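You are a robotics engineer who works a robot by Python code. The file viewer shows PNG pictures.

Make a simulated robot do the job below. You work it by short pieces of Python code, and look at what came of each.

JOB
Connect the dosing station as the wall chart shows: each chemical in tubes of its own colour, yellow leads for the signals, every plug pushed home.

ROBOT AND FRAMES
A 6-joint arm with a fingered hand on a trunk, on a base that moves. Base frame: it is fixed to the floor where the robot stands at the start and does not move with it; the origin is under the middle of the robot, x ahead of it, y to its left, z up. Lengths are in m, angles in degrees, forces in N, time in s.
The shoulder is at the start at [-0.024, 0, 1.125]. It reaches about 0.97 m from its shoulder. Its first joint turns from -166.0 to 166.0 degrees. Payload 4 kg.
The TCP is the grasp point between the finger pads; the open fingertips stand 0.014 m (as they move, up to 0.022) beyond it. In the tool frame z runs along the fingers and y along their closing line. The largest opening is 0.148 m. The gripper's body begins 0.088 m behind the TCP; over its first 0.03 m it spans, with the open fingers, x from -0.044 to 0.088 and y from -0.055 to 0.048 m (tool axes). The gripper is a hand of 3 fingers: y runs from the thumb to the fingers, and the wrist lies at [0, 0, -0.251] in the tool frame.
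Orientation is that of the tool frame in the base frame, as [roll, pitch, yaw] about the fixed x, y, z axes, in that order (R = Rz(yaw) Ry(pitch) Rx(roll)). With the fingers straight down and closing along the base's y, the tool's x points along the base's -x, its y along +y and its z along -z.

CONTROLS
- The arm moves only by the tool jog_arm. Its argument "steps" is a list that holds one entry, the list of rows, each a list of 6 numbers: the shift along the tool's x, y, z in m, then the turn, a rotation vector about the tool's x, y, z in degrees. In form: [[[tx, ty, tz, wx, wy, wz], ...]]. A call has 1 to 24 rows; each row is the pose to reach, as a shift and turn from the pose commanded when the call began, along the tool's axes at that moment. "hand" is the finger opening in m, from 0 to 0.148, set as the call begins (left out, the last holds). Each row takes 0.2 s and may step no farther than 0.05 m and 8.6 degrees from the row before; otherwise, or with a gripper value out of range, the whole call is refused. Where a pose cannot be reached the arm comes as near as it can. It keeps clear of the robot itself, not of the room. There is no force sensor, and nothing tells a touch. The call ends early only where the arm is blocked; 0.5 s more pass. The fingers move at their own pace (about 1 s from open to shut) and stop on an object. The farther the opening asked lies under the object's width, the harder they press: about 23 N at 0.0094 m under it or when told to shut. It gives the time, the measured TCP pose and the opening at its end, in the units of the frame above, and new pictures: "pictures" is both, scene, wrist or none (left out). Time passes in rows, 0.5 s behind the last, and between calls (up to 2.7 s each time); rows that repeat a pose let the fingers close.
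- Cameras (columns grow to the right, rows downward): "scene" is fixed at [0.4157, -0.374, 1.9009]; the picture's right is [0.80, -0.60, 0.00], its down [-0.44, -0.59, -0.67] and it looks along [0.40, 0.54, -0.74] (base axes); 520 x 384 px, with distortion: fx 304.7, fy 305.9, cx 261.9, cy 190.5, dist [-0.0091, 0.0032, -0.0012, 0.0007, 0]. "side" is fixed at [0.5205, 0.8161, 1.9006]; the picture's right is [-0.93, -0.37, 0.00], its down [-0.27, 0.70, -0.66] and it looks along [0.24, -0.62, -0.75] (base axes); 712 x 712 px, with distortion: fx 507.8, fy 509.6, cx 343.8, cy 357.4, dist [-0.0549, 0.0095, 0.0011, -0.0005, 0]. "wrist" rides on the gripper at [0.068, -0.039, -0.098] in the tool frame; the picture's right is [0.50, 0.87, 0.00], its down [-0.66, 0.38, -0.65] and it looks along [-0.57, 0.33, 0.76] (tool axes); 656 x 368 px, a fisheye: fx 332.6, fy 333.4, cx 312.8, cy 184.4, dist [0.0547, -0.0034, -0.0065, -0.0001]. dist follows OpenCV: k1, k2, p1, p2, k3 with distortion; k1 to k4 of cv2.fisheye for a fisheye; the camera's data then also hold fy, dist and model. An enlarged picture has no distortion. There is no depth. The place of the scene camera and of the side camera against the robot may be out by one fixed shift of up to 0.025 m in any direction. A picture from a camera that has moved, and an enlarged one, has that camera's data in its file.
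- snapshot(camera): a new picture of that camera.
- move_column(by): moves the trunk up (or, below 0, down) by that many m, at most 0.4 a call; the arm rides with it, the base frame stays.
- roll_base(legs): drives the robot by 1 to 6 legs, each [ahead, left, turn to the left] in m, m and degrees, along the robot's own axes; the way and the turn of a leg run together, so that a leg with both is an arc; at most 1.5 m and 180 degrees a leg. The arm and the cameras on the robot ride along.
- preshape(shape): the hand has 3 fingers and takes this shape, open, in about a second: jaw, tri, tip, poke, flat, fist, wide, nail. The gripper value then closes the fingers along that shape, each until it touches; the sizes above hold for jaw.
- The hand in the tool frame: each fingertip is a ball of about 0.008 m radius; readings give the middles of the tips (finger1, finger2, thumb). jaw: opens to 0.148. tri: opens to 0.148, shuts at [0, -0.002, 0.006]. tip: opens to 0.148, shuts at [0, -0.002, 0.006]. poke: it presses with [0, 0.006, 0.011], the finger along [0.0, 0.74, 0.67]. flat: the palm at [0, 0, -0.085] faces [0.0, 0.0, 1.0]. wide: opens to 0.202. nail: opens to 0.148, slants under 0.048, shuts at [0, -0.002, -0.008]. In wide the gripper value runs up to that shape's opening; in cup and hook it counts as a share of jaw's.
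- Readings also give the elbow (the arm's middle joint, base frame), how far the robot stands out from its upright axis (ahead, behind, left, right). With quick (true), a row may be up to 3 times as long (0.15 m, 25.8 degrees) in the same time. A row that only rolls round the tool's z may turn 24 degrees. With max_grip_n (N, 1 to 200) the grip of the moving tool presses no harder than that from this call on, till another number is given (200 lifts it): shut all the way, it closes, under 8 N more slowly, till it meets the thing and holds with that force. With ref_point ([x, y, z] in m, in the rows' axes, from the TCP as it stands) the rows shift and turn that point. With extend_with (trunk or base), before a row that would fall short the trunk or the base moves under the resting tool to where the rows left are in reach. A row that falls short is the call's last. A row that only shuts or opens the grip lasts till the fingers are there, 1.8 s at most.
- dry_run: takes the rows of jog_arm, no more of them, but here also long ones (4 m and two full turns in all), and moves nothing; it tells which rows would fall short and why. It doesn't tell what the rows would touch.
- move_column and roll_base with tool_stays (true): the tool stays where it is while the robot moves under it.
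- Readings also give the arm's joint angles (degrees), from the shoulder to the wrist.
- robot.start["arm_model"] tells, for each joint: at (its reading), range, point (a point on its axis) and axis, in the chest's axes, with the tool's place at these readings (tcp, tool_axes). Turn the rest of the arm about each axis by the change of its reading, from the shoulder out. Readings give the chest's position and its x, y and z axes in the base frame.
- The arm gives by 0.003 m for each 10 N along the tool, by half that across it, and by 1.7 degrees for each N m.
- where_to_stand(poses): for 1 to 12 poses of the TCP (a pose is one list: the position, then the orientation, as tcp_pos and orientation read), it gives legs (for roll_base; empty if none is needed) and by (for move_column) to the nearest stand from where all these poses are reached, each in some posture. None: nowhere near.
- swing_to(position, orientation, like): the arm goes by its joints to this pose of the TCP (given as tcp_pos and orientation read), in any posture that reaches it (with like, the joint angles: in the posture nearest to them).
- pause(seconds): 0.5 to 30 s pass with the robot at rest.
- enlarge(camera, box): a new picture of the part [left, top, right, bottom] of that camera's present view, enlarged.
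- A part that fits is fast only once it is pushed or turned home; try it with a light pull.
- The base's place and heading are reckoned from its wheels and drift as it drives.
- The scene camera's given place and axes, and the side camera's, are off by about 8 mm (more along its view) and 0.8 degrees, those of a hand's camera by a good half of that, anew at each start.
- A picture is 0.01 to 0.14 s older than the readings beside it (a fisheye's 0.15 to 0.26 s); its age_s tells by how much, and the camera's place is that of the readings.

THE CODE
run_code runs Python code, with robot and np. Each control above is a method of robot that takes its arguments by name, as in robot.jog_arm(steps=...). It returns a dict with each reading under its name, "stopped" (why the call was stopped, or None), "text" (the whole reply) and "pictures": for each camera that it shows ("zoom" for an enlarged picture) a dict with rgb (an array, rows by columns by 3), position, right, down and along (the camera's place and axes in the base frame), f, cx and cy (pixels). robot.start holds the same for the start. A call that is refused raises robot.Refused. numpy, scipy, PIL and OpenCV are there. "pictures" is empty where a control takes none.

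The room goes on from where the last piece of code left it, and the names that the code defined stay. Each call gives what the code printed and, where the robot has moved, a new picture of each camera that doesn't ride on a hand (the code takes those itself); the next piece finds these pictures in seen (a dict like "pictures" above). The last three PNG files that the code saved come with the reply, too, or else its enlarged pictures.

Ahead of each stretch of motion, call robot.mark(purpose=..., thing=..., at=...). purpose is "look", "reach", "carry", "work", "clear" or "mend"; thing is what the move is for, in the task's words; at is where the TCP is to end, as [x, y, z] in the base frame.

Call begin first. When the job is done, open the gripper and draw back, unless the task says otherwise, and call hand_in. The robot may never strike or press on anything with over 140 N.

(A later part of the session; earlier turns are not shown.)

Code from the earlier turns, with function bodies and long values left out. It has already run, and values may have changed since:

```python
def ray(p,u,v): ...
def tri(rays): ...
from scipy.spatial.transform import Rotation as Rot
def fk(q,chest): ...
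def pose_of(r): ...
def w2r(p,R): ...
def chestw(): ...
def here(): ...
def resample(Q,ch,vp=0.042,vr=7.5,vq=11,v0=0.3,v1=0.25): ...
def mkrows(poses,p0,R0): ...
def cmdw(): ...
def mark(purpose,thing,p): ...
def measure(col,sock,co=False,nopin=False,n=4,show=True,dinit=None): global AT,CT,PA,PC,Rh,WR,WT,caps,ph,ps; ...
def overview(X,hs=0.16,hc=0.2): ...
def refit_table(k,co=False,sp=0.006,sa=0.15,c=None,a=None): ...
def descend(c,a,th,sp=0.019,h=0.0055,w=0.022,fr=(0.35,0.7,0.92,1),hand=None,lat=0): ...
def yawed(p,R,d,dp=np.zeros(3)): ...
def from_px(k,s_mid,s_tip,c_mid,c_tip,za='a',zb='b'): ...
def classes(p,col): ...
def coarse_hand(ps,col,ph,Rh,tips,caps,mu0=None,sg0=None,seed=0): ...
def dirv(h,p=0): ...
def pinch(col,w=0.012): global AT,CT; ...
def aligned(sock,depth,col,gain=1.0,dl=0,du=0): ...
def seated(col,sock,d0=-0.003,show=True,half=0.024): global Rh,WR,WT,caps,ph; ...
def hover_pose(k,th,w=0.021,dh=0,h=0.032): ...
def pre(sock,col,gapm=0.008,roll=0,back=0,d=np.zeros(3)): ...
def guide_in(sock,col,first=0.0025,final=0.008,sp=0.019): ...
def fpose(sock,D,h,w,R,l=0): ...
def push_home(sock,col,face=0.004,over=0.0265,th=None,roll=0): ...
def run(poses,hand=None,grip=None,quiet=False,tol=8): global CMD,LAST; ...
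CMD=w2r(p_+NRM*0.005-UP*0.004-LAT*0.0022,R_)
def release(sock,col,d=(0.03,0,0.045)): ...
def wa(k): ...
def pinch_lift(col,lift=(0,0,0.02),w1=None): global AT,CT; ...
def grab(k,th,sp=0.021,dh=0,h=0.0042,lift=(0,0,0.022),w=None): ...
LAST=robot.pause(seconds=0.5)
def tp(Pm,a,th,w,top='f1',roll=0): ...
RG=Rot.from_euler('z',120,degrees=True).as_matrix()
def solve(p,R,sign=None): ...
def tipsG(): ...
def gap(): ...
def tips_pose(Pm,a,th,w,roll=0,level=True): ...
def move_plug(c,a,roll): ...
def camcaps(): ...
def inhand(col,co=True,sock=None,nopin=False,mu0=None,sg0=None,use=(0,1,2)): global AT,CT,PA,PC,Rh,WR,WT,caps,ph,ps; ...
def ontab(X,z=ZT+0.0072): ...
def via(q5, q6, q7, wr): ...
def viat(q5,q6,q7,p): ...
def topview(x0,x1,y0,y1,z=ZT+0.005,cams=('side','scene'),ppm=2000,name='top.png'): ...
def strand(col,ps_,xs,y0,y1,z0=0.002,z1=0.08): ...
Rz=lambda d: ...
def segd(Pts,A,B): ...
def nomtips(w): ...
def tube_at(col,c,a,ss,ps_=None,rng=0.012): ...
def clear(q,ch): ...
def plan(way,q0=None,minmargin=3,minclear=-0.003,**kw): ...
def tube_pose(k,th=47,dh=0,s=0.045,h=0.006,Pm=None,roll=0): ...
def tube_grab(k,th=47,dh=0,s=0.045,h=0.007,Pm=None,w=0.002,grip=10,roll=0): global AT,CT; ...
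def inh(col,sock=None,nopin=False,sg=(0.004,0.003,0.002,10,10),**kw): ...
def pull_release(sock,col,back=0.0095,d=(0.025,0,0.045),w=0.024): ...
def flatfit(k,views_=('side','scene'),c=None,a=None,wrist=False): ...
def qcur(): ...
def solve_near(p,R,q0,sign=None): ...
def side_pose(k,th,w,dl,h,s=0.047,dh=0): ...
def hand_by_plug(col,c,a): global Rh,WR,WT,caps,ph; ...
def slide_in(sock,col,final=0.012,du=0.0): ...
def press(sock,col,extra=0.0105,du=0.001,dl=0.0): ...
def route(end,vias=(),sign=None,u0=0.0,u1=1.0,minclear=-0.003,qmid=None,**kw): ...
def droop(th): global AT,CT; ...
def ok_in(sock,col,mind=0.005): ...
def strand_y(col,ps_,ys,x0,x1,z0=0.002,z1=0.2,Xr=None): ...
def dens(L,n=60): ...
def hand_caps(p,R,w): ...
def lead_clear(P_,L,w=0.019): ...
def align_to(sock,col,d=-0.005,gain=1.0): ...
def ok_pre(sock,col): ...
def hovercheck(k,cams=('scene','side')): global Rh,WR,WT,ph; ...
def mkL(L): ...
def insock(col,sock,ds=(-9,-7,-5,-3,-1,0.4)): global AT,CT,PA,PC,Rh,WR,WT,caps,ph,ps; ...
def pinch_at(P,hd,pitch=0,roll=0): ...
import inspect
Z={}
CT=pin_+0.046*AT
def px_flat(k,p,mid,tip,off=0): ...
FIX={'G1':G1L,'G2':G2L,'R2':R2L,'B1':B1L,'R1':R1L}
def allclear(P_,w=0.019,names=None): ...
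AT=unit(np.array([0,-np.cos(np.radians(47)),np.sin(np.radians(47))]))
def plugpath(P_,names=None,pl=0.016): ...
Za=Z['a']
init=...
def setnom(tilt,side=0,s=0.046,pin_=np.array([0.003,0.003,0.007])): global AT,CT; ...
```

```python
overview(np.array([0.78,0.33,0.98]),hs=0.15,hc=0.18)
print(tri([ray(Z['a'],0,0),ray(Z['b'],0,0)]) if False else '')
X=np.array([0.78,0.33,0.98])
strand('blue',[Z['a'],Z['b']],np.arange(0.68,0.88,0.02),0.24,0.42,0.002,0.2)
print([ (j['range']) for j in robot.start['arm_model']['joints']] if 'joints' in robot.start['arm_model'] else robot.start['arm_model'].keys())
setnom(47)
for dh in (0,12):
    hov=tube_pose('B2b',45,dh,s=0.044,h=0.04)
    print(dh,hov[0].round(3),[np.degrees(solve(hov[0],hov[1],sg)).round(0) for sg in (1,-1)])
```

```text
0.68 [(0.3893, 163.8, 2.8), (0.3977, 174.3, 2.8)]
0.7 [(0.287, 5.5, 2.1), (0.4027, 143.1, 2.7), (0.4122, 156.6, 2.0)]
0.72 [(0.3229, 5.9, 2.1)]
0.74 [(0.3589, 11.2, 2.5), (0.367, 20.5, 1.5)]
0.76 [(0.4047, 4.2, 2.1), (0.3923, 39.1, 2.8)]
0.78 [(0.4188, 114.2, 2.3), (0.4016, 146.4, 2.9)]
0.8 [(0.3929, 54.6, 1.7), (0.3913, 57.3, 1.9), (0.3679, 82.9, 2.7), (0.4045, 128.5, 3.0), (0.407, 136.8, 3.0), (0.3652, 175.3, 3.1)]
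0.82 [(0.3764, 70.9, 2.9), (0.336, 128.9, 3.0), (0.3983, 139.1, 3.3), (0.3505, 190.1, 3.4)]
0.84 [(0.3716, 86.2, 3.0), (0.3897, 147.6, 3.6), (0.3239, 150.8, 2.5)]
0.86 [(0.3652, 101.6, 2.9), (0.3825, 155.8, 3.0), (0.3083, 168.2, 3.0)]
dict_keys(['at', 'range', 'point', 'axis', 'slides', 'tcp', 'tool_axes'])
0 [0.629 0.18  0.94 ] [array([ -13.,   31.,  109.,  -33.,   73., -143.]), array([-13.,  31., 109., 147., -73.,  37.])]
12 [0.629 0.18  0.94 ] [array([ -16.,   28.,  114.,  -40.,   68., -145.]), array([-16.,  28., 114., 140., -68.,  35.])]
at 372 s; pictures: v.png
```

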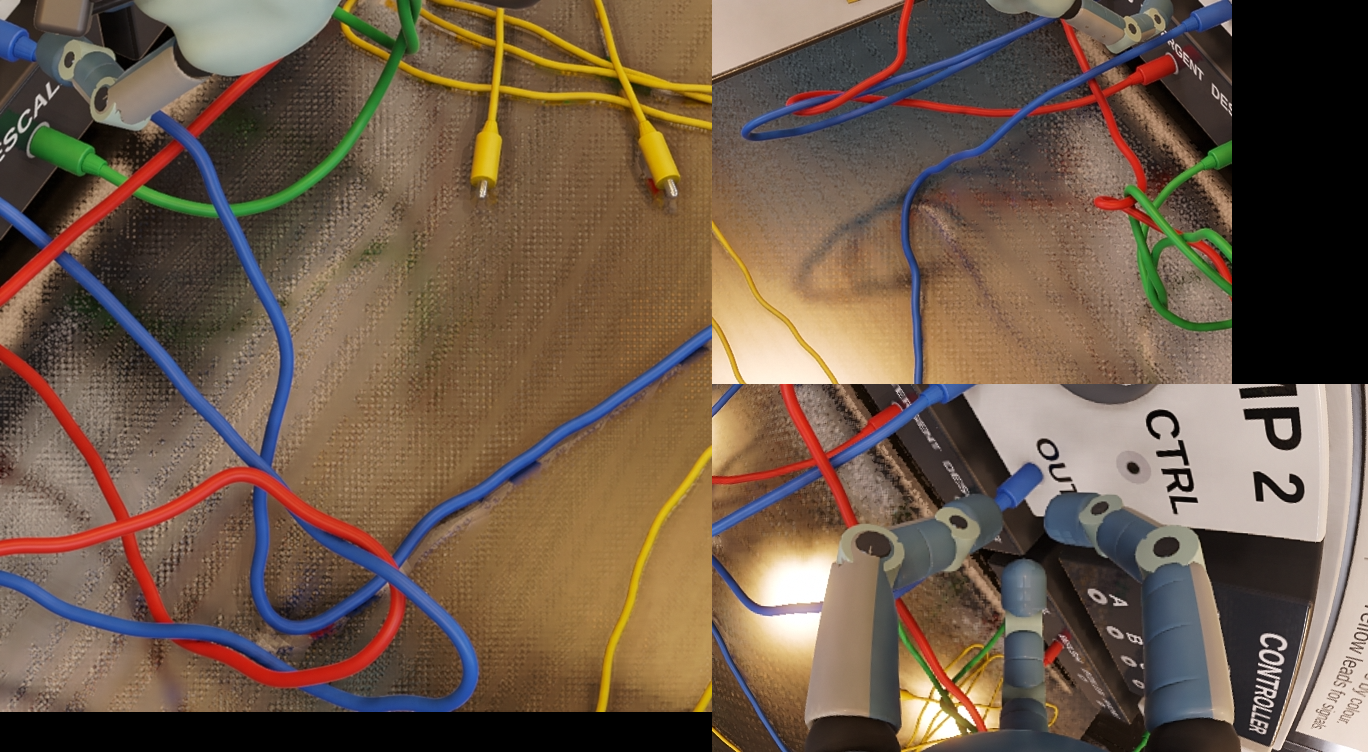

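```python
print(robot.start['arm_model']['range'])
FIX['B2']=dens(np.array([(0.938,0.296,1.0726),(0.86,0.308,1.06),(0.82,0.336,1.02),(0.80,0.368,0.975),(0.77,0.40,0.93),(0.76,0.405,0.897)]))
setnom(47)
hov=tube_pose('B2b',45,5,s=0.044,h=0.04)
P_=route(hov,[np.array([0.82,0.27,1.135]),np.array([0.68,0.20,1.06])],sign=-1,vp=0.04,vr=7.5)
allclear(P_)
g=tube_pose('B2b',46,5,s=0.044,h=0.007); allclear([g])
```

```text
[[-164.0, 164.0], [-84.0, 118.0], [0.0, 0.0], [2.0, 147.0], [-164.0, 164.0], [-115.0, 115.0], [-172.0, 172.0]]
rows 19 min clear 0.053 table0 at 18 margin 20 min|q6| 16 end q [-15.  30. 111. 144. -71.  37.]
(0.886 0.293 1.132 h-5 p-0 r2) (0.810 0.266 1.134 h-24 p-7 r10) (0.753 0.238 1.116 h-44 p-14 r13) (0.706 0.213 1.085 h-66 p-19 r11) (0.670 0.196 1.047 h-90 p-18 r7) (0.641 0.184 0.986 h-110 p-9 r2) (0.629 0.180 0.940 h-118 p-2 r0) (0.629 0.180 0.940 h-118 p-2 r0)
G1: 84/5 78/4 74/4 75/3 75/3 69/0 68/0 72/0 82/0 93/6 101/6 105/7 106/8 101/12 89/12 79/12 74/12 74/12 74/12
G2: 124/5 118/4 116/4 117/3 116/3 112/0 109/0 109/0 113/0 120/0 126/6 130/6 132/7 131/8 123/12 109/12 100/12 95/12 92/12
R2: 45/4 42/3 46/3 55/3 63/6 67/0 69/0 73/0 82/0 89/6 96/7 100/7 101/8 103/8 95/12 83/12 75/12 72/12 72/12
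B1: 69/6 86/6 103/6 116/7 128/7 138/7 147/7 153/8 158/8 163/8 168/8 173/8 176/9 166/9 152/9 134/10 113/10 94/10 82/10
R1: 141/8 142/8 145/8 149/8 153/8 154/8 156/8 158/8 160/8 163/8 167/8 171/9 164/9 154/9 140/9 121/10 99/10 82/10 70/10
B2: 42/6 50/6 58/6 69/6 81/6 93/6 106/6 116/7 125/7 132/8 135/8 138/8 142/8 146/8 144/9 129/9 114/10 99/10 89/10
G1: 75/12
G2: 89/12
R2: 79/12
B1: 56/10
R1: 45/10
B2: 70/10
at 372 s; pictures: none, as the robot has not moved
```

```python
mark('reach','blue tube plug',g[0])
r=run(P_,hand=0.019)
```

```text
t 376.4 err [ 1.5  1.9 -1.2] [-0.4 -0.3  0.4] w 0.0184 tips [[15.3, 9.2, 5.6], [-15.5, 8.0, 5.5], [0.4, -17.4, 7.2]] q [-15.  30. 111. 144. -70.  37.]
at 376 s; pictures: scene, side
```

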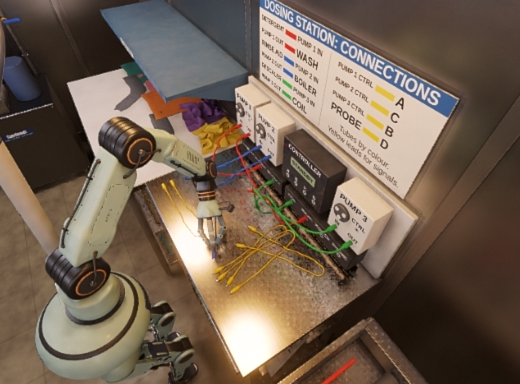

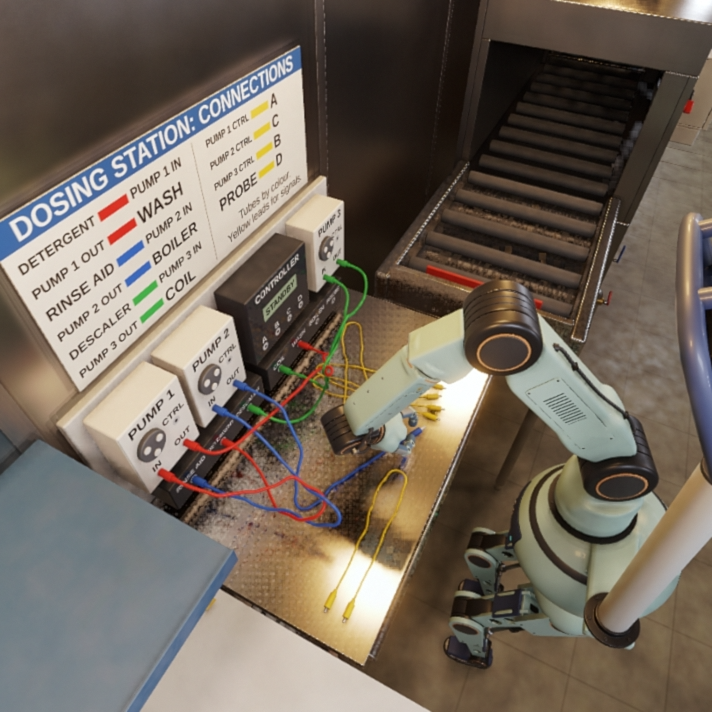

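```python
hovercheck('B2b')
```

```text
socks 0 true-cmd [ 1.6  1.9 -1.2]
f1 over table 55.3 along -29.9 lat 1.4 up 48.3 dist 48.3
f2 over table 35.9 along -47.9 lat -14.5 up 29.1 dist 32.5
th over table 35.7 along -48.8 lat 15.5 up 28.9 dist 32.8
at 376 s; pictures: fit.png
```

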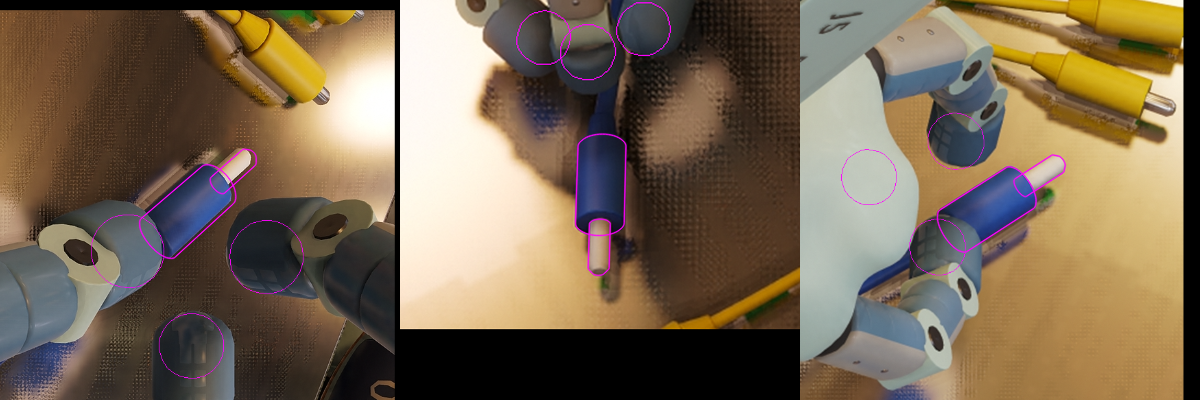

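```python
tube_grab('B2b',46,5,s=0.044,w=0.0)
```

```text
t 377.7 err [1.1 1.7 1.8] [-0.3 -0.5  0.4] w 0.0188 tips [[15.3, 9.2, 5.6], [-13.7, 8.4, 5.2], [0.5, -14.8, 4.8]] q [-15.  34. 110. 143. -68.  40.]
t 378.8 err [1.6 2.9 1.3] [-0.2 -0.4  0.2] w 0.0001 tips [[8.7, 5.6, 6.6], [-8.3, 7.0, 8.0], [-0.3, -8.3, 7.2]] q [-15.  34. 110. 143. -68.  40.]
at 379 s; pictures: scene, side
```

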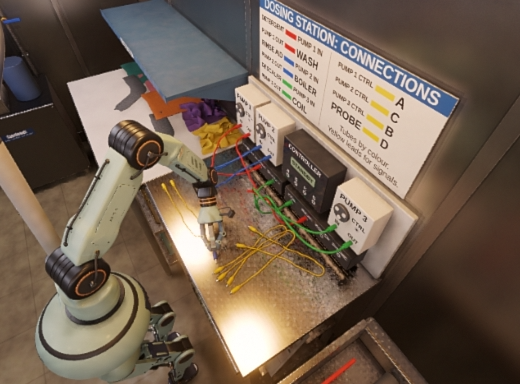

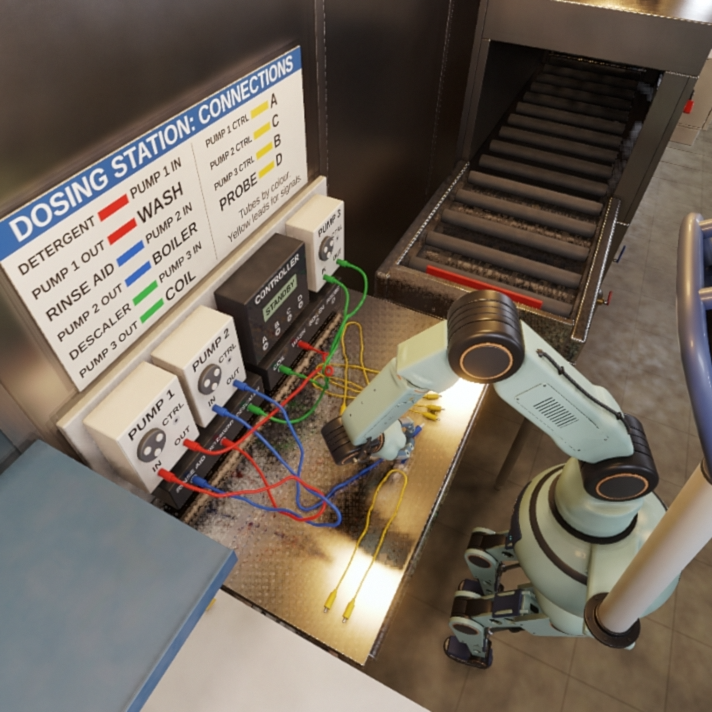

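```python
inh('blue')
```

```text
t 378.8 w 0.0001 gap 17.3 tilt 44.8 side -4.6 | (along,left,up) R,L,top [[-45.7, -7.9, 2.0], [-45.4, 9.4, 2.0], [-36.0, 1.0, 12.8]] [(94, 0.77), (132, 0.38), (117, 0.98)] socks 0 [0.6079 0.138  0.9006] heading -113.0 pitch 1.2
at 379 s; pictures: fit.png
```

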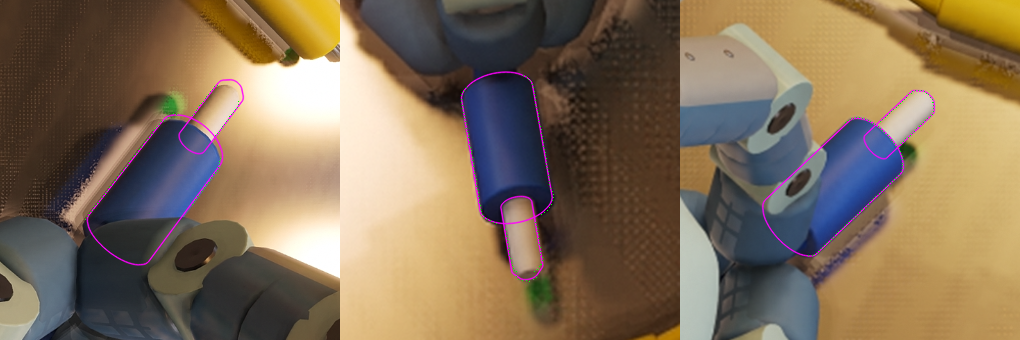

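```python
droop(53); ph=cmdw()[0]+0.001
end=pre('BOILER','blue',gapm=0.014,roll=40)
p0=cmdw()[0]; print(end[0].round(3))
vias=[p0+np.array([0.0,-0.003,0.05]),np.array([0.645,0.09,1.0]),np.array([0.70,-0.01,0.99]),np.array([0.78,-0.035,0.968])]
P_=route(end,vias,sign=1,u0=0.04,u1=0.8,vp=0.028,vr=6)
allclear(P_,0.0,['G1','G2','R2']); plugpath(P_,['G1','G2','R2'])
print([round(float(np.linalg.norm(p-np.array([0.86,0.308,1.06]))),3) for p,R in P_])
```

```text
[ 0.864 -0.039  0.966]
rows 24 min clear 0.04 table0 at 0 margin 9 min|q6| 1 end q [ 39.  39. 101. 101.  50. -31.]
(0.627 0.178 0.928 h-113 p-9 r1) (0.631 0.153 0.981 h-94 p-23 r8) (0.650 0.074 1.000 h-69 p-27 r20) (0.686 0.003 0.993 h-43 p-22 r31) (0.739 -0.027 0.977 h-21 p-12 r40) (0.830 -0.038 0.966 h-7 p-2 r41) (0.864 -0.039 0.966 h-5 p0 r40)
G1: 79/12 85/12 91/12 99/12 109/12 121/12 130/12 134/8 134/8 134/8 134/8 133/8 131/8 129/8 126/8 122/8 116/8 107/1 93/2 73/2 58/2 49/2 44/12 39/12
G2: 95/12 105/12 114/12 122/12 132/12 139/8 139/8 141/8 141/8 140/8 136/8 131/8 126/8 121/8 114/1 102/1 88/2 74/2 59/2 43/2 34/2 26/12 20/12 16/12
R2: 78/12 84/12 93/12 104/12 117/12 133/12 135/8 139/8 145/8 152/8 157/8 162/8 166/8 164/6 157/6 148/6 137/6 126/6 114/6 99/6 87/7 79/7 76/7 73/7
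plug-to-tubes 216G2 210G1 206G1 203G1 199G1 198G1 199G1 199G2 189G2 177G2 165G2 153G2 143G2 133G2 125G2 118G2 115G2 113G2 111G2 104R2 96R2 93R2 91R2 90R2
[0.297, 0.29, 0.286, 0.285, 0.288, 0.293, 0.302, 0.311, 0.32, 0.33, 0.34, 0.35, 0.357, 0.362, 0.364, 0.365, 0.366, 0.366, 0.364, 0.361, 0.36, 0.359, 0.359, 0.359]
at 379 s; pictures: none, as the robot has not moved
```

```python
mark('carry','blue tube plug to BOILER',end[0])
r=run(P_); print(gap())
```

```text
t 382.1 err [-198.6   79.6   31.7] [  5.3  28.  -48.8] w 0.0001 tips [[5.5, 3.6, 5.4], [-8.3, 7.0, 8.0], [-0.3, -8.3, 7.2]] q [ 22.   2. 138. 101.  -2.  18.]
!! time: 382.1
tcp_pos: [0.6625, 0.0429, 1.005]
orientation: [-167.2, -29.8, -54.0]
width: 0.0001
shape: jaw
fingertips: [[0.0055, 0.0036, 0.0054], [-0.0083, 0.007, 0.008], [-0.0003, -0.0083, 0.0072]]
joint angles: [22.0, 2.3, 0.0, 138.3, 101.3, -1.6, 17.9]
elbow: [0.3492, 0.2022, 1.4852]
out of reach, approached as far as the arm can: row 11 (row 11: the arm can't take that pose from this posture; short by 0.005 m and 2.0 degrees)
joints allow a turn about the tool's z of: [180.0, -240.0]
trunk travel left (down, up): [-0.275, 0.042]
robot x, y, heading: [0.2756, 0.2198, -0.2]
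stands out: [0.422, 0.278, 0.34, 0.26]
chest position: [0.2213, 0.2199, 1.1272]
chest axes: [[0.9912, 0.0008, -0.1323], [-0.0008, 1.0, 0.0], [0.1323, 0.0001, 0.9912]]
Traceback (most recent call last):
  File "code310", line 3, in <module>
    r=run(P_); print(gap())
  File "code85", line 14, in run
    print('!!',r['text']); CMD=None; raise Exception('stopped')
                                     ^^^^^^^^^^^^^^^^^^^^^^^^^^
Exception: stopped
at 382 s; pictures: scene, side
```

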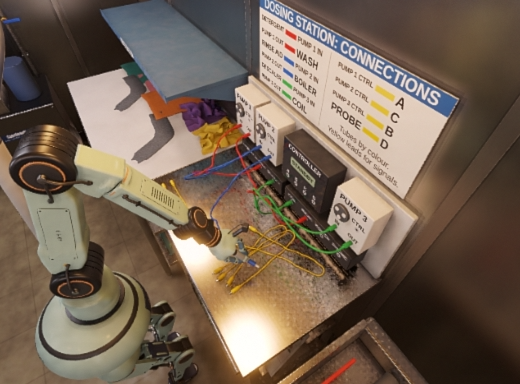

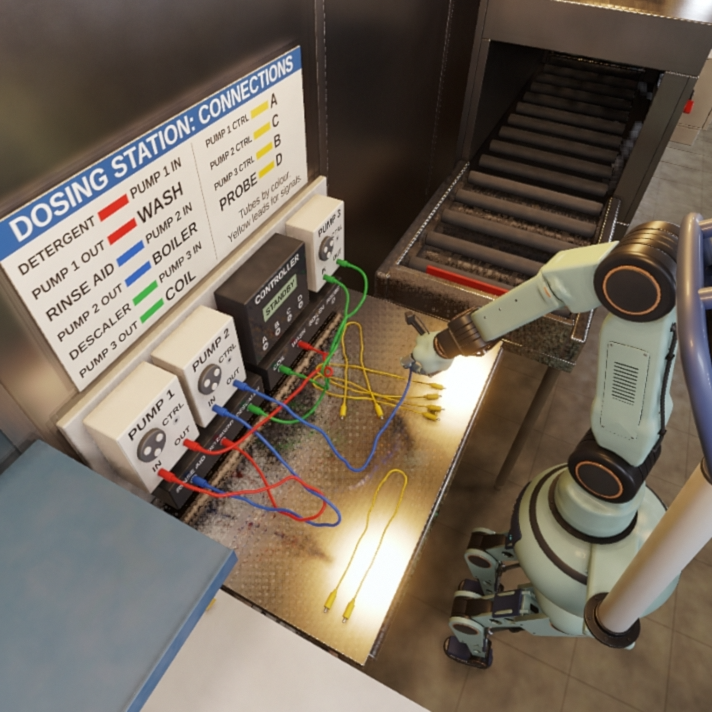

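```python
inh('blue',sock='BOILER')
overview(np.array([0.83,0.08,0.98]),hs=0.22,hc=0.24)
```

```text
t 382.1 w 0.0001 gap 17.3 tilt 51.4 side -1.6 | (along,left,up) R,L,top [[-46.6, -7.8, 2.9], [-47.2, 9.4, 2.8], [-41.9, 1.9, 12.5]] [(131, 0.66), (156, 0.99)] socks 0 [0.6876 0.0081 0.9654] heading -61.0 pitch -26.0
  tip (depth,left,up) [-251.45   12.94    0.69] face [-259.5    24.76    7.68] yaw -48.0 pitch -26.0 hand-cmd [-0.  0. -0.]
at 382 s; pictures: fit.png, v.png
```

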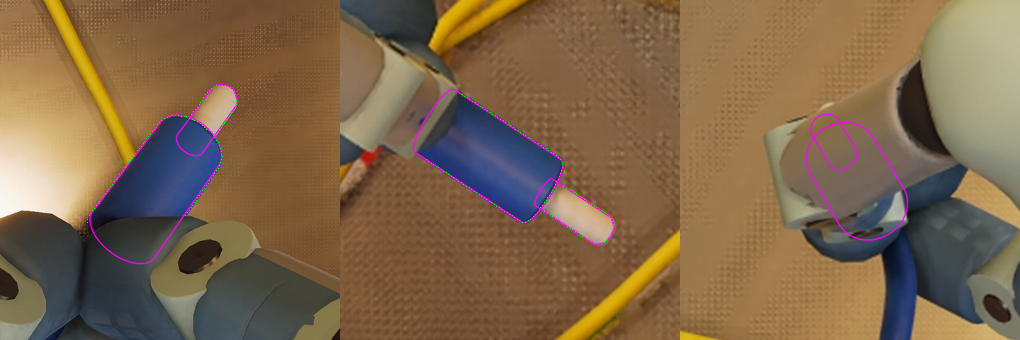

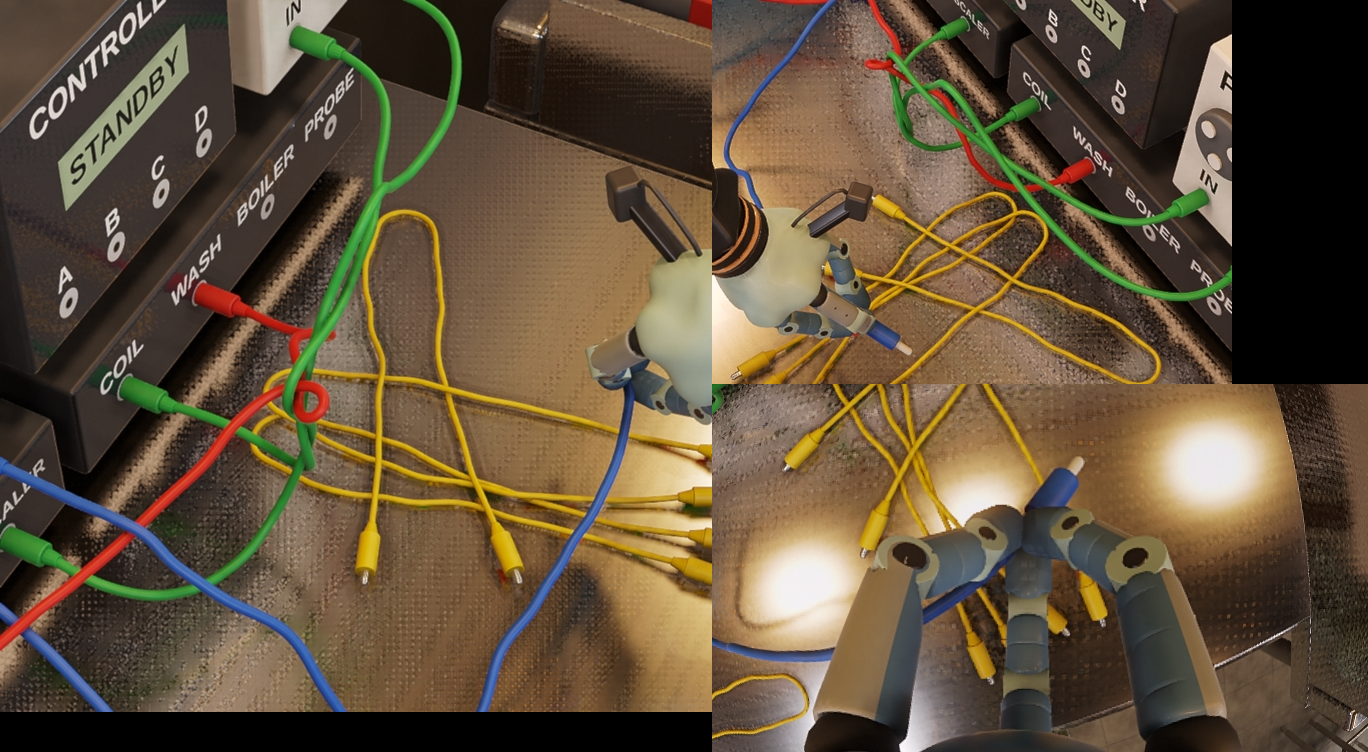

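```python
import dis
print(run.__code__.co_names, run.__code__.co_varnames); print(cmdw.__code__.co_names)
print(cmdw(), here()[:1] if False else '')
ph=cmdw()[0]+0.001
end=pre('BOILER','blue',gapm=0.014,roll=40)
P_=route(end,[np.array([0.70,-0.01,0.99]),np.array([0.78,-0.035,0.968])],sign=1,u0=0.0,u1=0.7,vp=0.028,vr=6)
allclear(P_,0.0,['G1','G2','R2'])
```

```text
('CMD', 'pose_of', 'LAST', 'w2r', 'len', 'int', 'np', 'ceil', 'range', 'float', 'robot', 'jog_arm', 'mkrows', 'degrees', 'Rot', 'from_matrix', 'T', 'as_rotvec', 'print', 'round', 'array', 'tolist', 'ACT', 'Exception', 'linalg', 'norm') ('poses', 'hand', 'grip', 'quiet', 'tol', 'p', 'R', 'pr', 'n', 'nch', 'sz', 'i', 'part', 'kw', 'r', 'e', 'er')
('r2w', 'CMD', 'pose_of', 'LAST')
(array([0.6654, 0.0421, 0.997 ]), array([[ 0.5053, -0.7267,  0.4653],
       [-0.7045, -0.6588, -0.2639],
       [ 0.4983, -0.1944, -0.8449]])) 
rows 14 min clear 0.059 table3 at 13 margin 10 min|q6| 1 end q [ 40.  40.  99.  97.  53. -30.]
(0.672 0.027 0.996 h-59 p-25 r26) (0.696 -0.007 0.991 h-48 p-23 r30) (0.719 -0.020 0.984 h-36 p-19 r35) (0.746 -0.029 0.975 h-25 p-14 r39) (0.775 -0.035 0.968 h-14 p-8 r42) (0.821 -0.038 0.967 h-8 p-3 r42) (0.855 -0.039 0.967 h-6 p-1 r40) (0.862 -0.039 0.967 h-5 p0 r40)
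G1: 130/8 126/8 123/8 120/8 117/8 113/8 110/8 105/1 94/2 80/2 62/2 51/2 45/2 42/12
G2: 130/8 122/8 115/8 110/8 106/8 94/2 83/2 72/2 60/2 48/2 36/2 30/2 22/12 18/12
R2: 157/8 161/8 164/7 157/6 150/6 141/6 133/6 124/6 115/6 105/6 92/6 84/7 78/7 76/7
at 382 s; pictures: none, as the robot has not moved
```

```python
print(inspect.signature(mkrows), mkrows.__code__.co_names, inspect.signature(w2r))
def dry(P_):
    p,R=CMD if CMD is not None else pose_of(LAST)
    pr=[w2r(*x) for x in P_]
    rows=mkrows(p,R,pr[:24])
    r=robot.dry_run(steps=[rows] if np.ndim(rows)==2 else rows); print(r['text'])
try: dry(P_)
except Exception as e: print('ERR',e)
```

```text
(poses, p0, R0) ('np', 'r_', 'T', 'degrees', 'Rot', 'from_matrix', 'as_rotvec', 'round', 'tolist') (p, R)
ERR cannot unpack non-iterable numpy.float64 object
at 382 s; pictures: none, as the robot has not moved
```

```python
def dry(P_):
    p,R=CMD if CMD is not None else pose_of(LAST)
    pr=[w2r(*x) for x in P_]
    rows=mkrows(pr[:24],p,R)
    r=robot.dry_run(steps=[rows] if np.ndim(rows)==2 else rows); print(r['text'])
dry(P_)
```

```text
would fall short: row 1, 2, 3, 4, 5 (row 1: the arm can't take that pose from this posture; short by 0.012 m and 1.0 degrees; another posture of the arm reaches the last pose; with extend_with the robot looks for a place from which the rows are in reach)
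fingertips at the last pose, as now bent (base frame): [[0.867, -0.04, 0.978], [0.862, -0.042, 0.964], [0.863, -0.029, 0.975]]
at 382 s; pictures: scene, side
```

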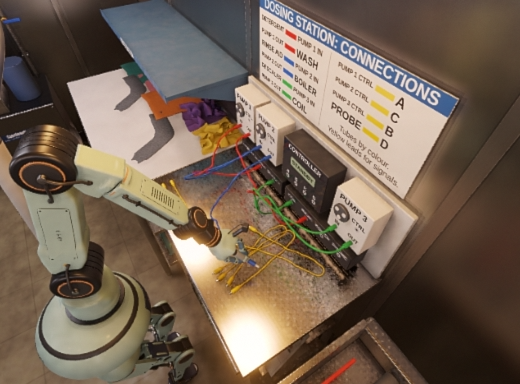

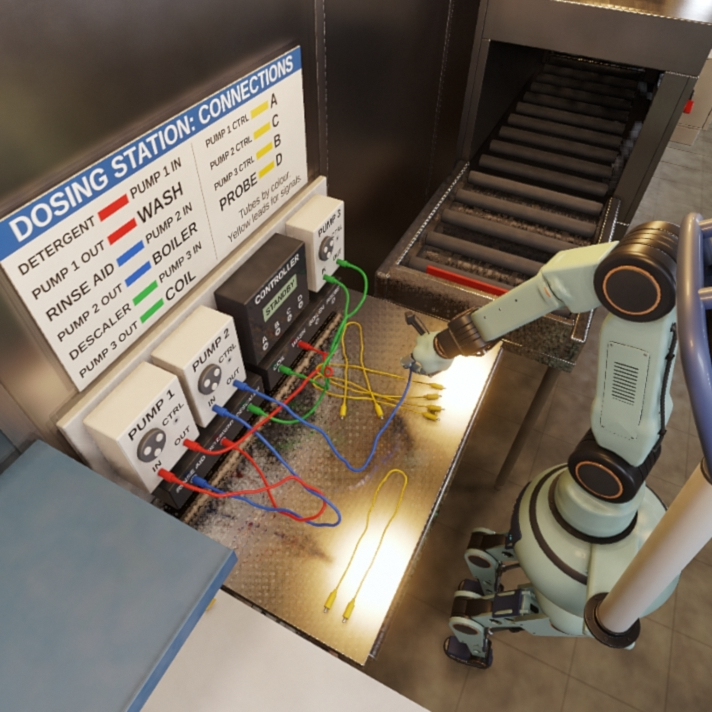

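```python
def qpath(P_):
    q=qcur(); out=[]
    for p,R in P_:
        q=solve_near(p,R,q) if True else q
        q=q[0] if isinstance(q,tuple) else q
        out.append(np.degrees(q).round(0).astype(int).tolist())
    print(out)
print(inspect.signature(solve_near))
for vias,u0,u1 in [([np.array([0.72,0.025,0.99]),np.array([0.785,-0.015,0.972])],0.05,0.8),([np.array([0.73,0.035,0.985]),np.array([0.795,-0.01,0.97])],0.15,0.85)]:
    P_=route(end,vias,sign=1,u0=u0,u1=u1,vp=0.028,vr=6)
    allclear(P_,0.0,['G1','G2','R2']); dry(P_)
    try: qpath(P_)
    except Exception as e: print(e)
```

```text
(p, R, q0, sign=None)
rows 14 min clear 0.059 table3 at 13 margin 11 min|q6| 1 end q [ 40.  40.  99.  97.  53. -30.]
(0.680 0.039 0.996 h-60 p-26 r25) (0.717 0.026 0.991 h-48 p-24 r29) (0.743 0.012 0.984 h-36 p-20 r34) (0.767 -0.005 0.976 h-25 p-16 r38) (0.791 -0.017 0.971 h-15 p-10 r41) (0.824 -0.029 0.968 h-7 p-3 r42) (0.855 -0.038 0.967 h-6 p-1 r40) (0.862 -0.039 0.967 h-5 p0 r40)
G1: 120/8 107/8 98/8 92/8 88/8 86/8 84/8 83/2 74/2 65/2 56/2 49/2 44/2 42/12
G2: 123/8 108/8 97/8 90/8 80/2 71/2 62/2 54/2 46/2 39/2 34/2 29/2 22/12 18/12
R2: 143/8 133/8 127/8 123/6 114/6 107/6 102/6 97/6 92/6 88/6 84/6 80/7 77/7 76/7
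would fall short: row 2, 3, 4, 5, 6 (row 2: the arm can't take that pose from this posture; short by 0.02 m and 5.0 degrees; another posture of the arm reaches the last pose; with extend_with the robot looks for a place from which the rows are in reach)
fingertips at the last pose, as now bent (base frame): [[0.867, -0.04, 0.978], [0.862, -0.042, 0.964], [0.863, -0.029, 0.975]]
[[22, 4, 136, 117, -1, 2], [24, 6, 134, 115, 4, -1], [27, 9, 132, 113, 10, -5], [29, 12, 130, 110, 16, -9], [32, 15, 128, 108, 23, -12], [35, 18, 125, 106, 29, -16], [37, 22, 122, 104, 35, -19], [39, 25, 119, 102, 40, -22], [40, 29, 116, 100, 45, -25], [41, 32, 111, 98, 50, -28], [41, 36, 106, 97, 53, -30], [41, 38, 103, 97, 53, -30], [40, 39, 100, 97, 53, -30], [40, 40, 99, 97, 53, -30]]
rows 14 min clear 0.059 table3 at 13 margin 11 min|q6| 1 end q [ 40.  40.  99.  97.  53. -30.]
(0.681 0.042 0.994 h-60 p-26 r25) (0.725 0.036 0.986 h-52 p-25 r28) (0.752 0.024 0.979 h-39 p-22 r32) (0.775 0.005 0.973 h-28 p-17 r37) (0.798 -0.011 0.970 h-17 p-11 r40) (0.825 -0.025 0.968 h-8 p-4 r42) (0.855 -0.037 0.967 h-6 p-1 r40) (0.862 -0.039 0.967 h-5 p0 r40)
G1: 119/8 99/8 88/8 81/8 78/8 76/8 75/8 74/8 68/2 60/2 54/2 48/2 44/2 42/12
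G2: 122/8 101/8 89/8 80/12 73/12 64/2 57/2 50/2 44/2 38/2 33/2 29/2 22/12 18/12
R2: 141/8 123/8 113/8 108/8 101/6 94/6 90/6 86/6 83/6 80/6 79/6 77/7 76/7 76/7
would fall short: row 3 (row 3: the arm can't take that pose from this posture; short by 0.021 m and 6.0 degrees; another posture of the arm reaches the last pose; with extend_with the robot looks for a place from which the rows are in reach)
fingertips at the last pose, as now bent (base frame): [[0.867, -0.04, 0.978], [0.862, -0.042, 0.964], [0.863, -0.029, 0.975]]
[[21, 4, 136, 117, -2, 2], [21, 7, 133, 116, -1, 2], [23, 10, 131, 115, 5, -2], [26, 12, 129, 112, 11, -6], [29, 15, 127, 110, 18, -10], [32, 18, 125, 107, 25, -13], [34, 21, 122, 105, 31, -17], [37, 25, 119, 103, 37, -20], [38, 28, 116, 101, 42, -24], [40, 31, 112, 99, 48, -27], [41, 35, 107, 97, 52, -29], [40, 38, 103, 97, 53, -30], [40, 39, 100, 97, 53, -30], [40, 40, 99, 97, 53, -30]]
at 382 s; pictures: scene, side
```

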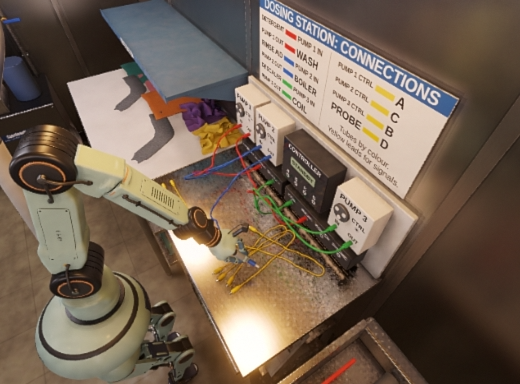

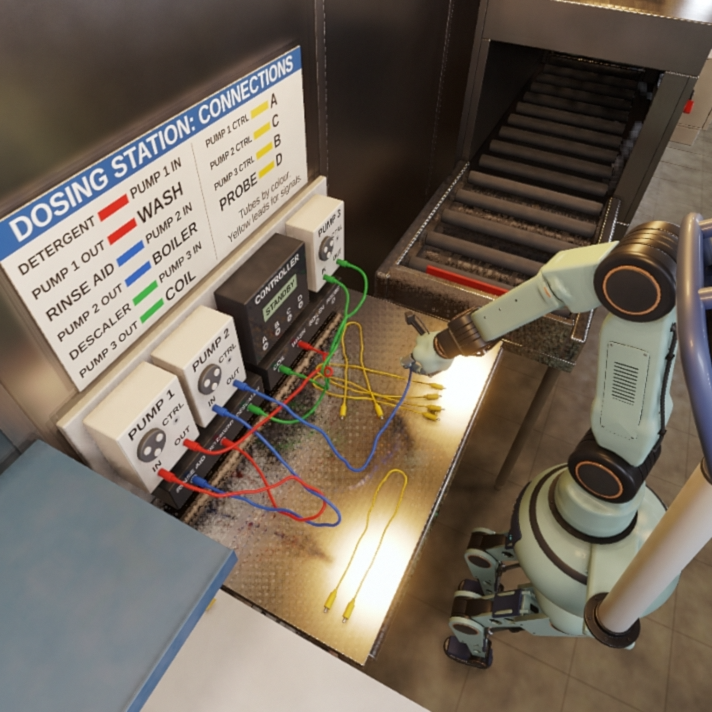

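```python
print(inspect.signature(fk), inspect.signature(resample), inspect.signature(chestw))
q0=qcur(); ch=chestw(); qe=solve(end[0],end[1],1)
print(np.degrees(q0), fk(q0,ch)[0], cmdw()[0])
def dry(P_,quiet=False):
    p,R=CMD if CMD is not None else pose_of(LAST)
    rows=mkrows([w2r(*x) for x in P_][:24],p,R)
    r=robot.dry_run(steps=[rows] if np.ndim(rows)==2 else rows); t=r['text'].split('\n')[0]
    if not quiet: print(t[:150])
    return 'fall short' not in t or 'no row' in t.lower(), t
for q5 in (101,90,80,110):
  for d6 in (4,7.5):
    Q=[q0+np.radians([0.3,2,-1.5,(q5-101)*0.7,d6,-3-(q5-101)*0.7])]
    for i in range(1,5): Q.append(q0+np.radians([0.3+1.5*i,2+3*i,-1.5-2*i,(q5-101),d6+6*i,-3-4*i-(q5-101)]))
    print(q5,d6,end=' '); dry([fk(q,ch)[:2] for q in Q])
```

```text
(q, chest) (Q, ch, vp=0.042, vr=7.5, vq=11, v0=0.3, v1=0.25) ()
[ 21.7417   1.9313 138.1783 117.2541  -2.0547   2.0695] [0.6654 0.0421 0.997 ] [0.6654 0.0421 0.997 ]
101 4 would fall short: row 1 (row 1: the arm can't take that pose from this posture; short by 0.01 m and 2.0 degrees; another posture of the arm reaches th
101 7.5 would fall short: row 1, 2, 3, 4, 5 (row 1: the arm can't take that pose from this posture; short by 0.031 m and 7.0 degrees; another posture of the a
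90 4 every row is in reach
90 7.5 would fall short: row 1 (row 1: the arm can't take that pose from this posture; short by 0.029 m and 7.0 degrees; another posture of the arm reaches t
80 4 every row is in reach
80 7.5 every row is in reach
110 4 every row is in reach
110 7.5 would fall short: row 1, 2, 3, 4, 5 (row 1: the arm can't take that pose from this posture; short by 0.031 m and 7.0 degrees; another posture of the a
at 382 s; pictures: scene, side
```

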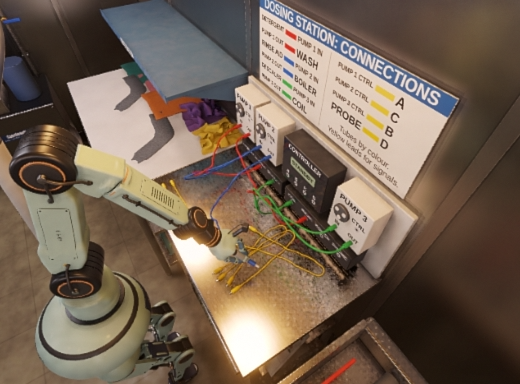

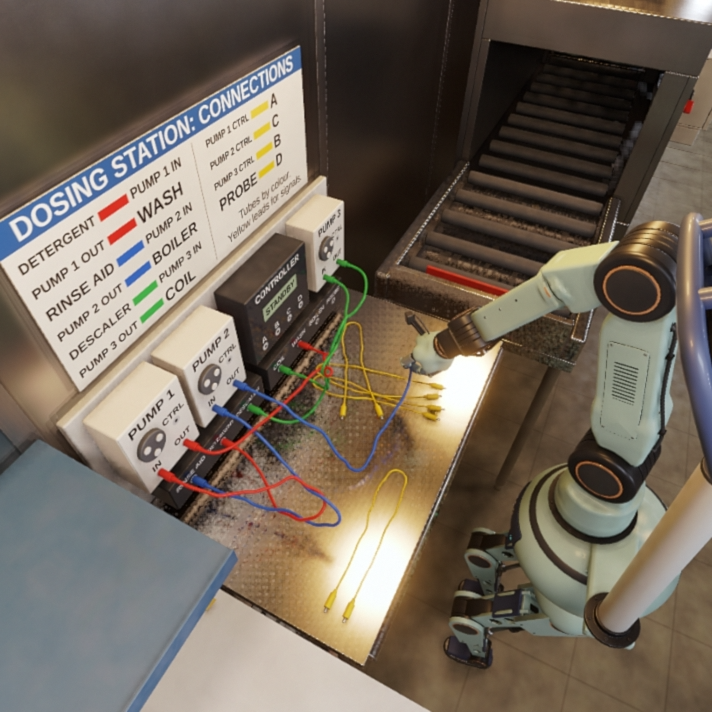

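```python
qa=np.radians([21.74,1.93,138.18,100,-2.05,19.3])
way=[np.radians([23.5,6,135,97,6,16]),np.radians([29,14,129,97,22,2]),np.radians([36,25,120,97,40,-17]),np.radians([40,35,107,97,51,-28]),qe]
P_=plan(way,q0=qa,vp=0.028,vr=6)
for p,R in P_:
    a=R@RG@AT; print(p.round(3),round(np.degrees(np.arctan2(a[1],a[0]))),round(np.degrees(np.arcsin(a[2]))),end=' | ')
print(); allclear(P_,0.0,['G1','G2','R2']); plugpath(P_,['G1','G2','R2']); dry(P_)
```

```text
rows 13 min clear 0.059 table3 at 12 margin 10 min|q6| 1 end q [ 40.  40.  99.  97.  53. -30.]
[0.677 0.044 0.995] -58 -26 | [0.692 0.048 0.989] -53 -27 | [0.709 0.05  0.982] -46 -27 | [0.725 0.05  0.976] -39 -27 | [0.74  0.048 0.971] -33 -26 | [0.754 0.042 0.967] -27 -24 | [0.769 0.034 0.965] -22 -20 | [0.784 0.021 0.964] -17 -17 | [0.802 0.006 0.964] -13 -12 | [ 0.822 -0.012  0.965] -10 -7 | [ 0.84  -0.026  0.966] -8 -4 | [ 0.854 -0.035  0.966] -6 -1 | [ 0.862 -0.039  0.967] -5 0 | 
G1: 124/8 114/8 105/8 94/12 85/12 78/12 73/12 68/12 64/2 54/2 48/2 44/2 42/12
G2: 128/8 116/12 101/12 88/12 77/12 68/12 59/12 52/12 45/12 37/2 29/12 22/12 18/12
R2: 145/8 134/8 124/8 116/8 108/6 96/6 84/6 75/6 69/6 69/6 72/7 75/7 76/7
plug-to-tubes 161G2 153G2 136R2 118R2 102R2 90R2 80R2 75R2 74R2 76R2 82R2 87R2 90R2
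would fall short: row 1, 2, 3 (row 1: the arm can't take that pose from this posture; short by 0.007 m and 2.0 degrees; another posture of the arm rea
at 382 s; pictures: scene, side
```

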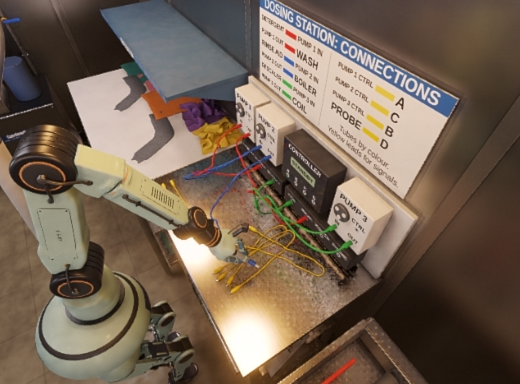

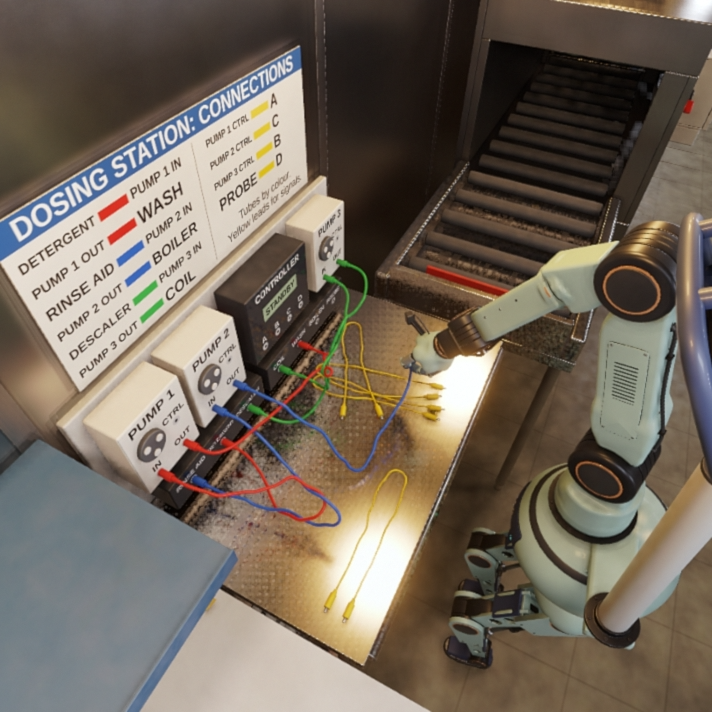

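```python
qa=np.radians([21.74,1.93,138.18,101,-2.05,18.3])
for d in ([0,0,0,0,0,0],[3,0,0,0,0,0],[0,4,0,0,0,0],[0,0,-4,0,0,0],[0,0,0,0,4,0],[0,0,0,0,8,0],[0,0,0,0,-4,0],[0,0,0,0,0,-6],[0,4,-4,0,4,0],[0,4,-4,0,8,0],[0,0,0,-15,8,15],[0,0,0,15,8,-15],[0,10,-10,0,8,0],[0,10,-10,0,20,0]):
    ok,t=dry([fk(qa+np.radians(d),ch)[:2]],True); print(d,t[:125])
```

```text
[0, 0, 0, 0, 0, 0] every row is in reach
[3, 0, 0, 0, 0, 0] every row is in reach
[0, 4, 0, 0, 0, 0] every row is in reach
[0, 0, -4, 0, 0, 0] every row is in reach
[0, 0, 0, 0, 4, 0] every row is in reach
[0, 0, 0, 0, 8, 0] every row is in reach
[0, 0, 0, 0, -4, 0] every row is in reach
[0, 0, 0, 0, 0, -6] every row is in reach
[0, 4, -4, 0, 4, 0] would fall short: row 1 (row 1: the arm can't take that pose from this posture; short by 0.017 m and 2.0 degrees; another pos
[0, 4, -4, 0, 8, 0] every row is in reach
[0, 0, 0, -15, 8, 15] every row is in reach
[0, 0, 0, 15, 8, -15] would fall short: row 1 (row 1: the arm can't take that pose from this posture; short by 0.032 m and 7.0 degrees; another pos
[0, 10, -10, 0, 8, 0] every row is in reach
[0, 10, -10, 0, 20, 0] every row is in reach
at 382 s; pictures: scene, side
```

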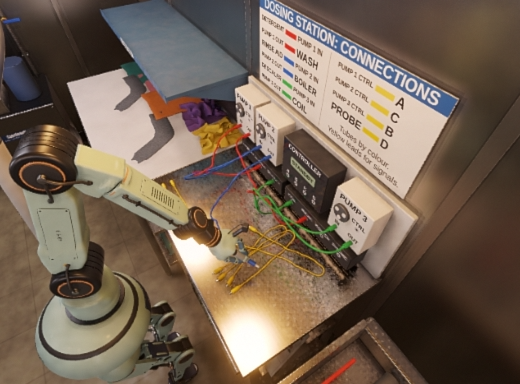

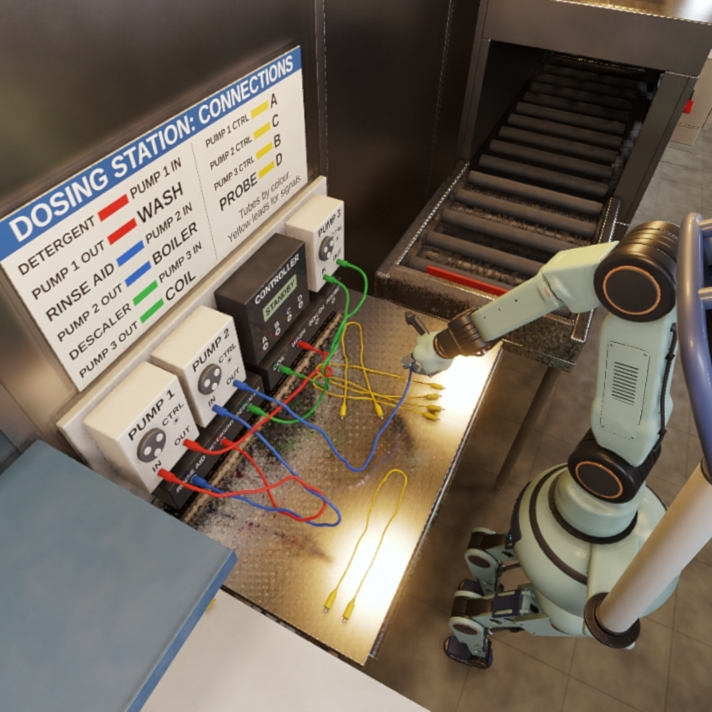

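```python
found=None
for d1 in ([0.5,0.5,-0.5,-3,7.8,2],[0.5,0,0,-8,7.5,7],[0,0,0,0,8,0],[1,1,-1,-6,7.5,4]):
    q1=qa+np.radians(d1)
    way=[np.radians([29,13,130,96,23,2]),np.radians([36,25,120,97,40,-17]),np.radians([40,35,107,97,51,-28]),qe]
    Q=plan(way,q0=q1,vp=0.028,vr=6,v0=0.9)
    P_=[fk(q1,ch)[:2]]+list(Q)
    ok,t=dry(P_,True); print(d1,t[:100])
    if t.startswith('every') and found is None: found=P_
P_=found
print([np.degrees(Rot.from_matrix(a[1].T@b[1]).magnitude()).round(1) for a,b in zip([cmdw()]+P_[:-1],P_)])
allclear(P_,0.0,['G1','G2','R2'])
```

```text
rows 12 min clear 0.059 table3 at 11 margin 12 min|q6| 11 end q [ 40.  40.  99.  97.  53. -30.]
[0.5, 0.5, -0.5, -3, 7.8, 2] every row is in reach
rows 12 min clear 0.059 table3 at 11 margin 11 min|q6| 10 end q [ 40.  40.  99.  97.  53. -30.]
[0.5, 0, 0, -8, 7.5, 7] every row is in reach
rows 12 min clear 0.059 table3 at 11 margin 11 min|q6| 11 end q [ 40.  40.  99.  97.  53. -30.]
[0, 0, 0, 0, 8, 0] every row is in reach
rows 12 min clear 0.059 table3 at 11 margin 12 min|q6| 10 end q [ 40.  40.  99.  97.  53. -30.]
[1, 1, -1, -6, 7.5, 4] every row is in reach
[np.float64(7.4), np.float64(5.5), np.float64(5.5), np.float64(5.5), np.float64(5.5), np.float64(5.5), np.float64(5.5), np.float64(5.5), np.float64(5.5), np.float64(5.4), np.float64(4.1), np.float64(2.7), np.float64(1.5)]
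G1: 116/8 107/8 100/8 95/8 86/12 78/12 72/12 67/12 61/2 52/2 48/2 44/2 42/12
G2: 122/8 113/8 104/8 92/12 79/12 68/12 59/12 51/12 43/2 35/2 28/12 22/12 18/12
R2: 132/8 124/8 117/8 112/8 105/6 92/6 80/6 72/6 68/6 69/6 73/7 75/7 76/7
at 382 s; pictures: scene, side
```

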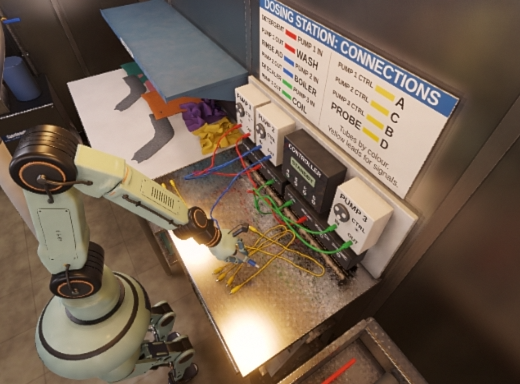

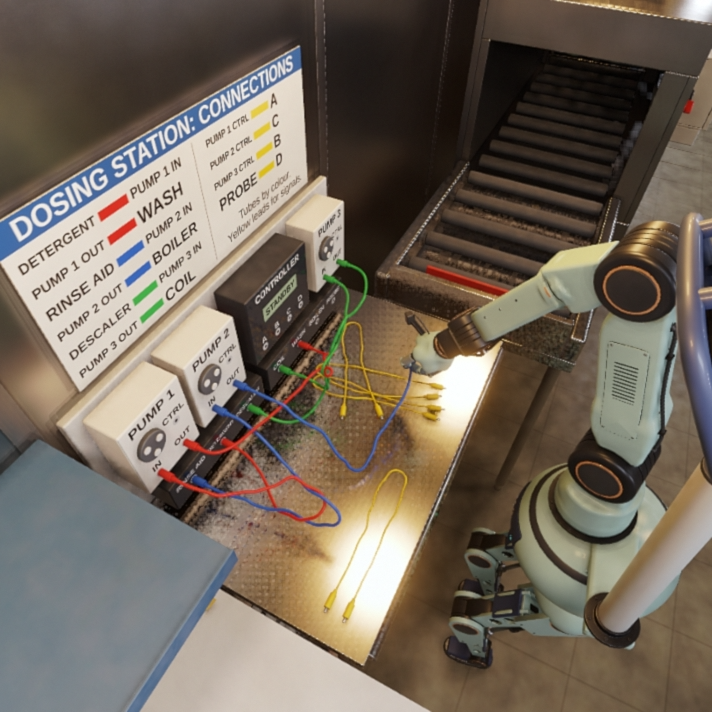

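```python
mark('carry','blue tube plug to BOILER',end[0])
r=run(P_); print(gap())
```

```text
t 385.3 err [-0.3  0.3  1.7] [ 0.1  0.1 -0.1] w 0.0001 tips [[5.5, 3.6, 5.4], [-8.3, 7.0, 8.0], [-0.3, -8.3, 7.2]] q [ 40.  40.  98.  97.  54. -30.]
17.283807450906178
at 385 s; pictures: scene, side
```

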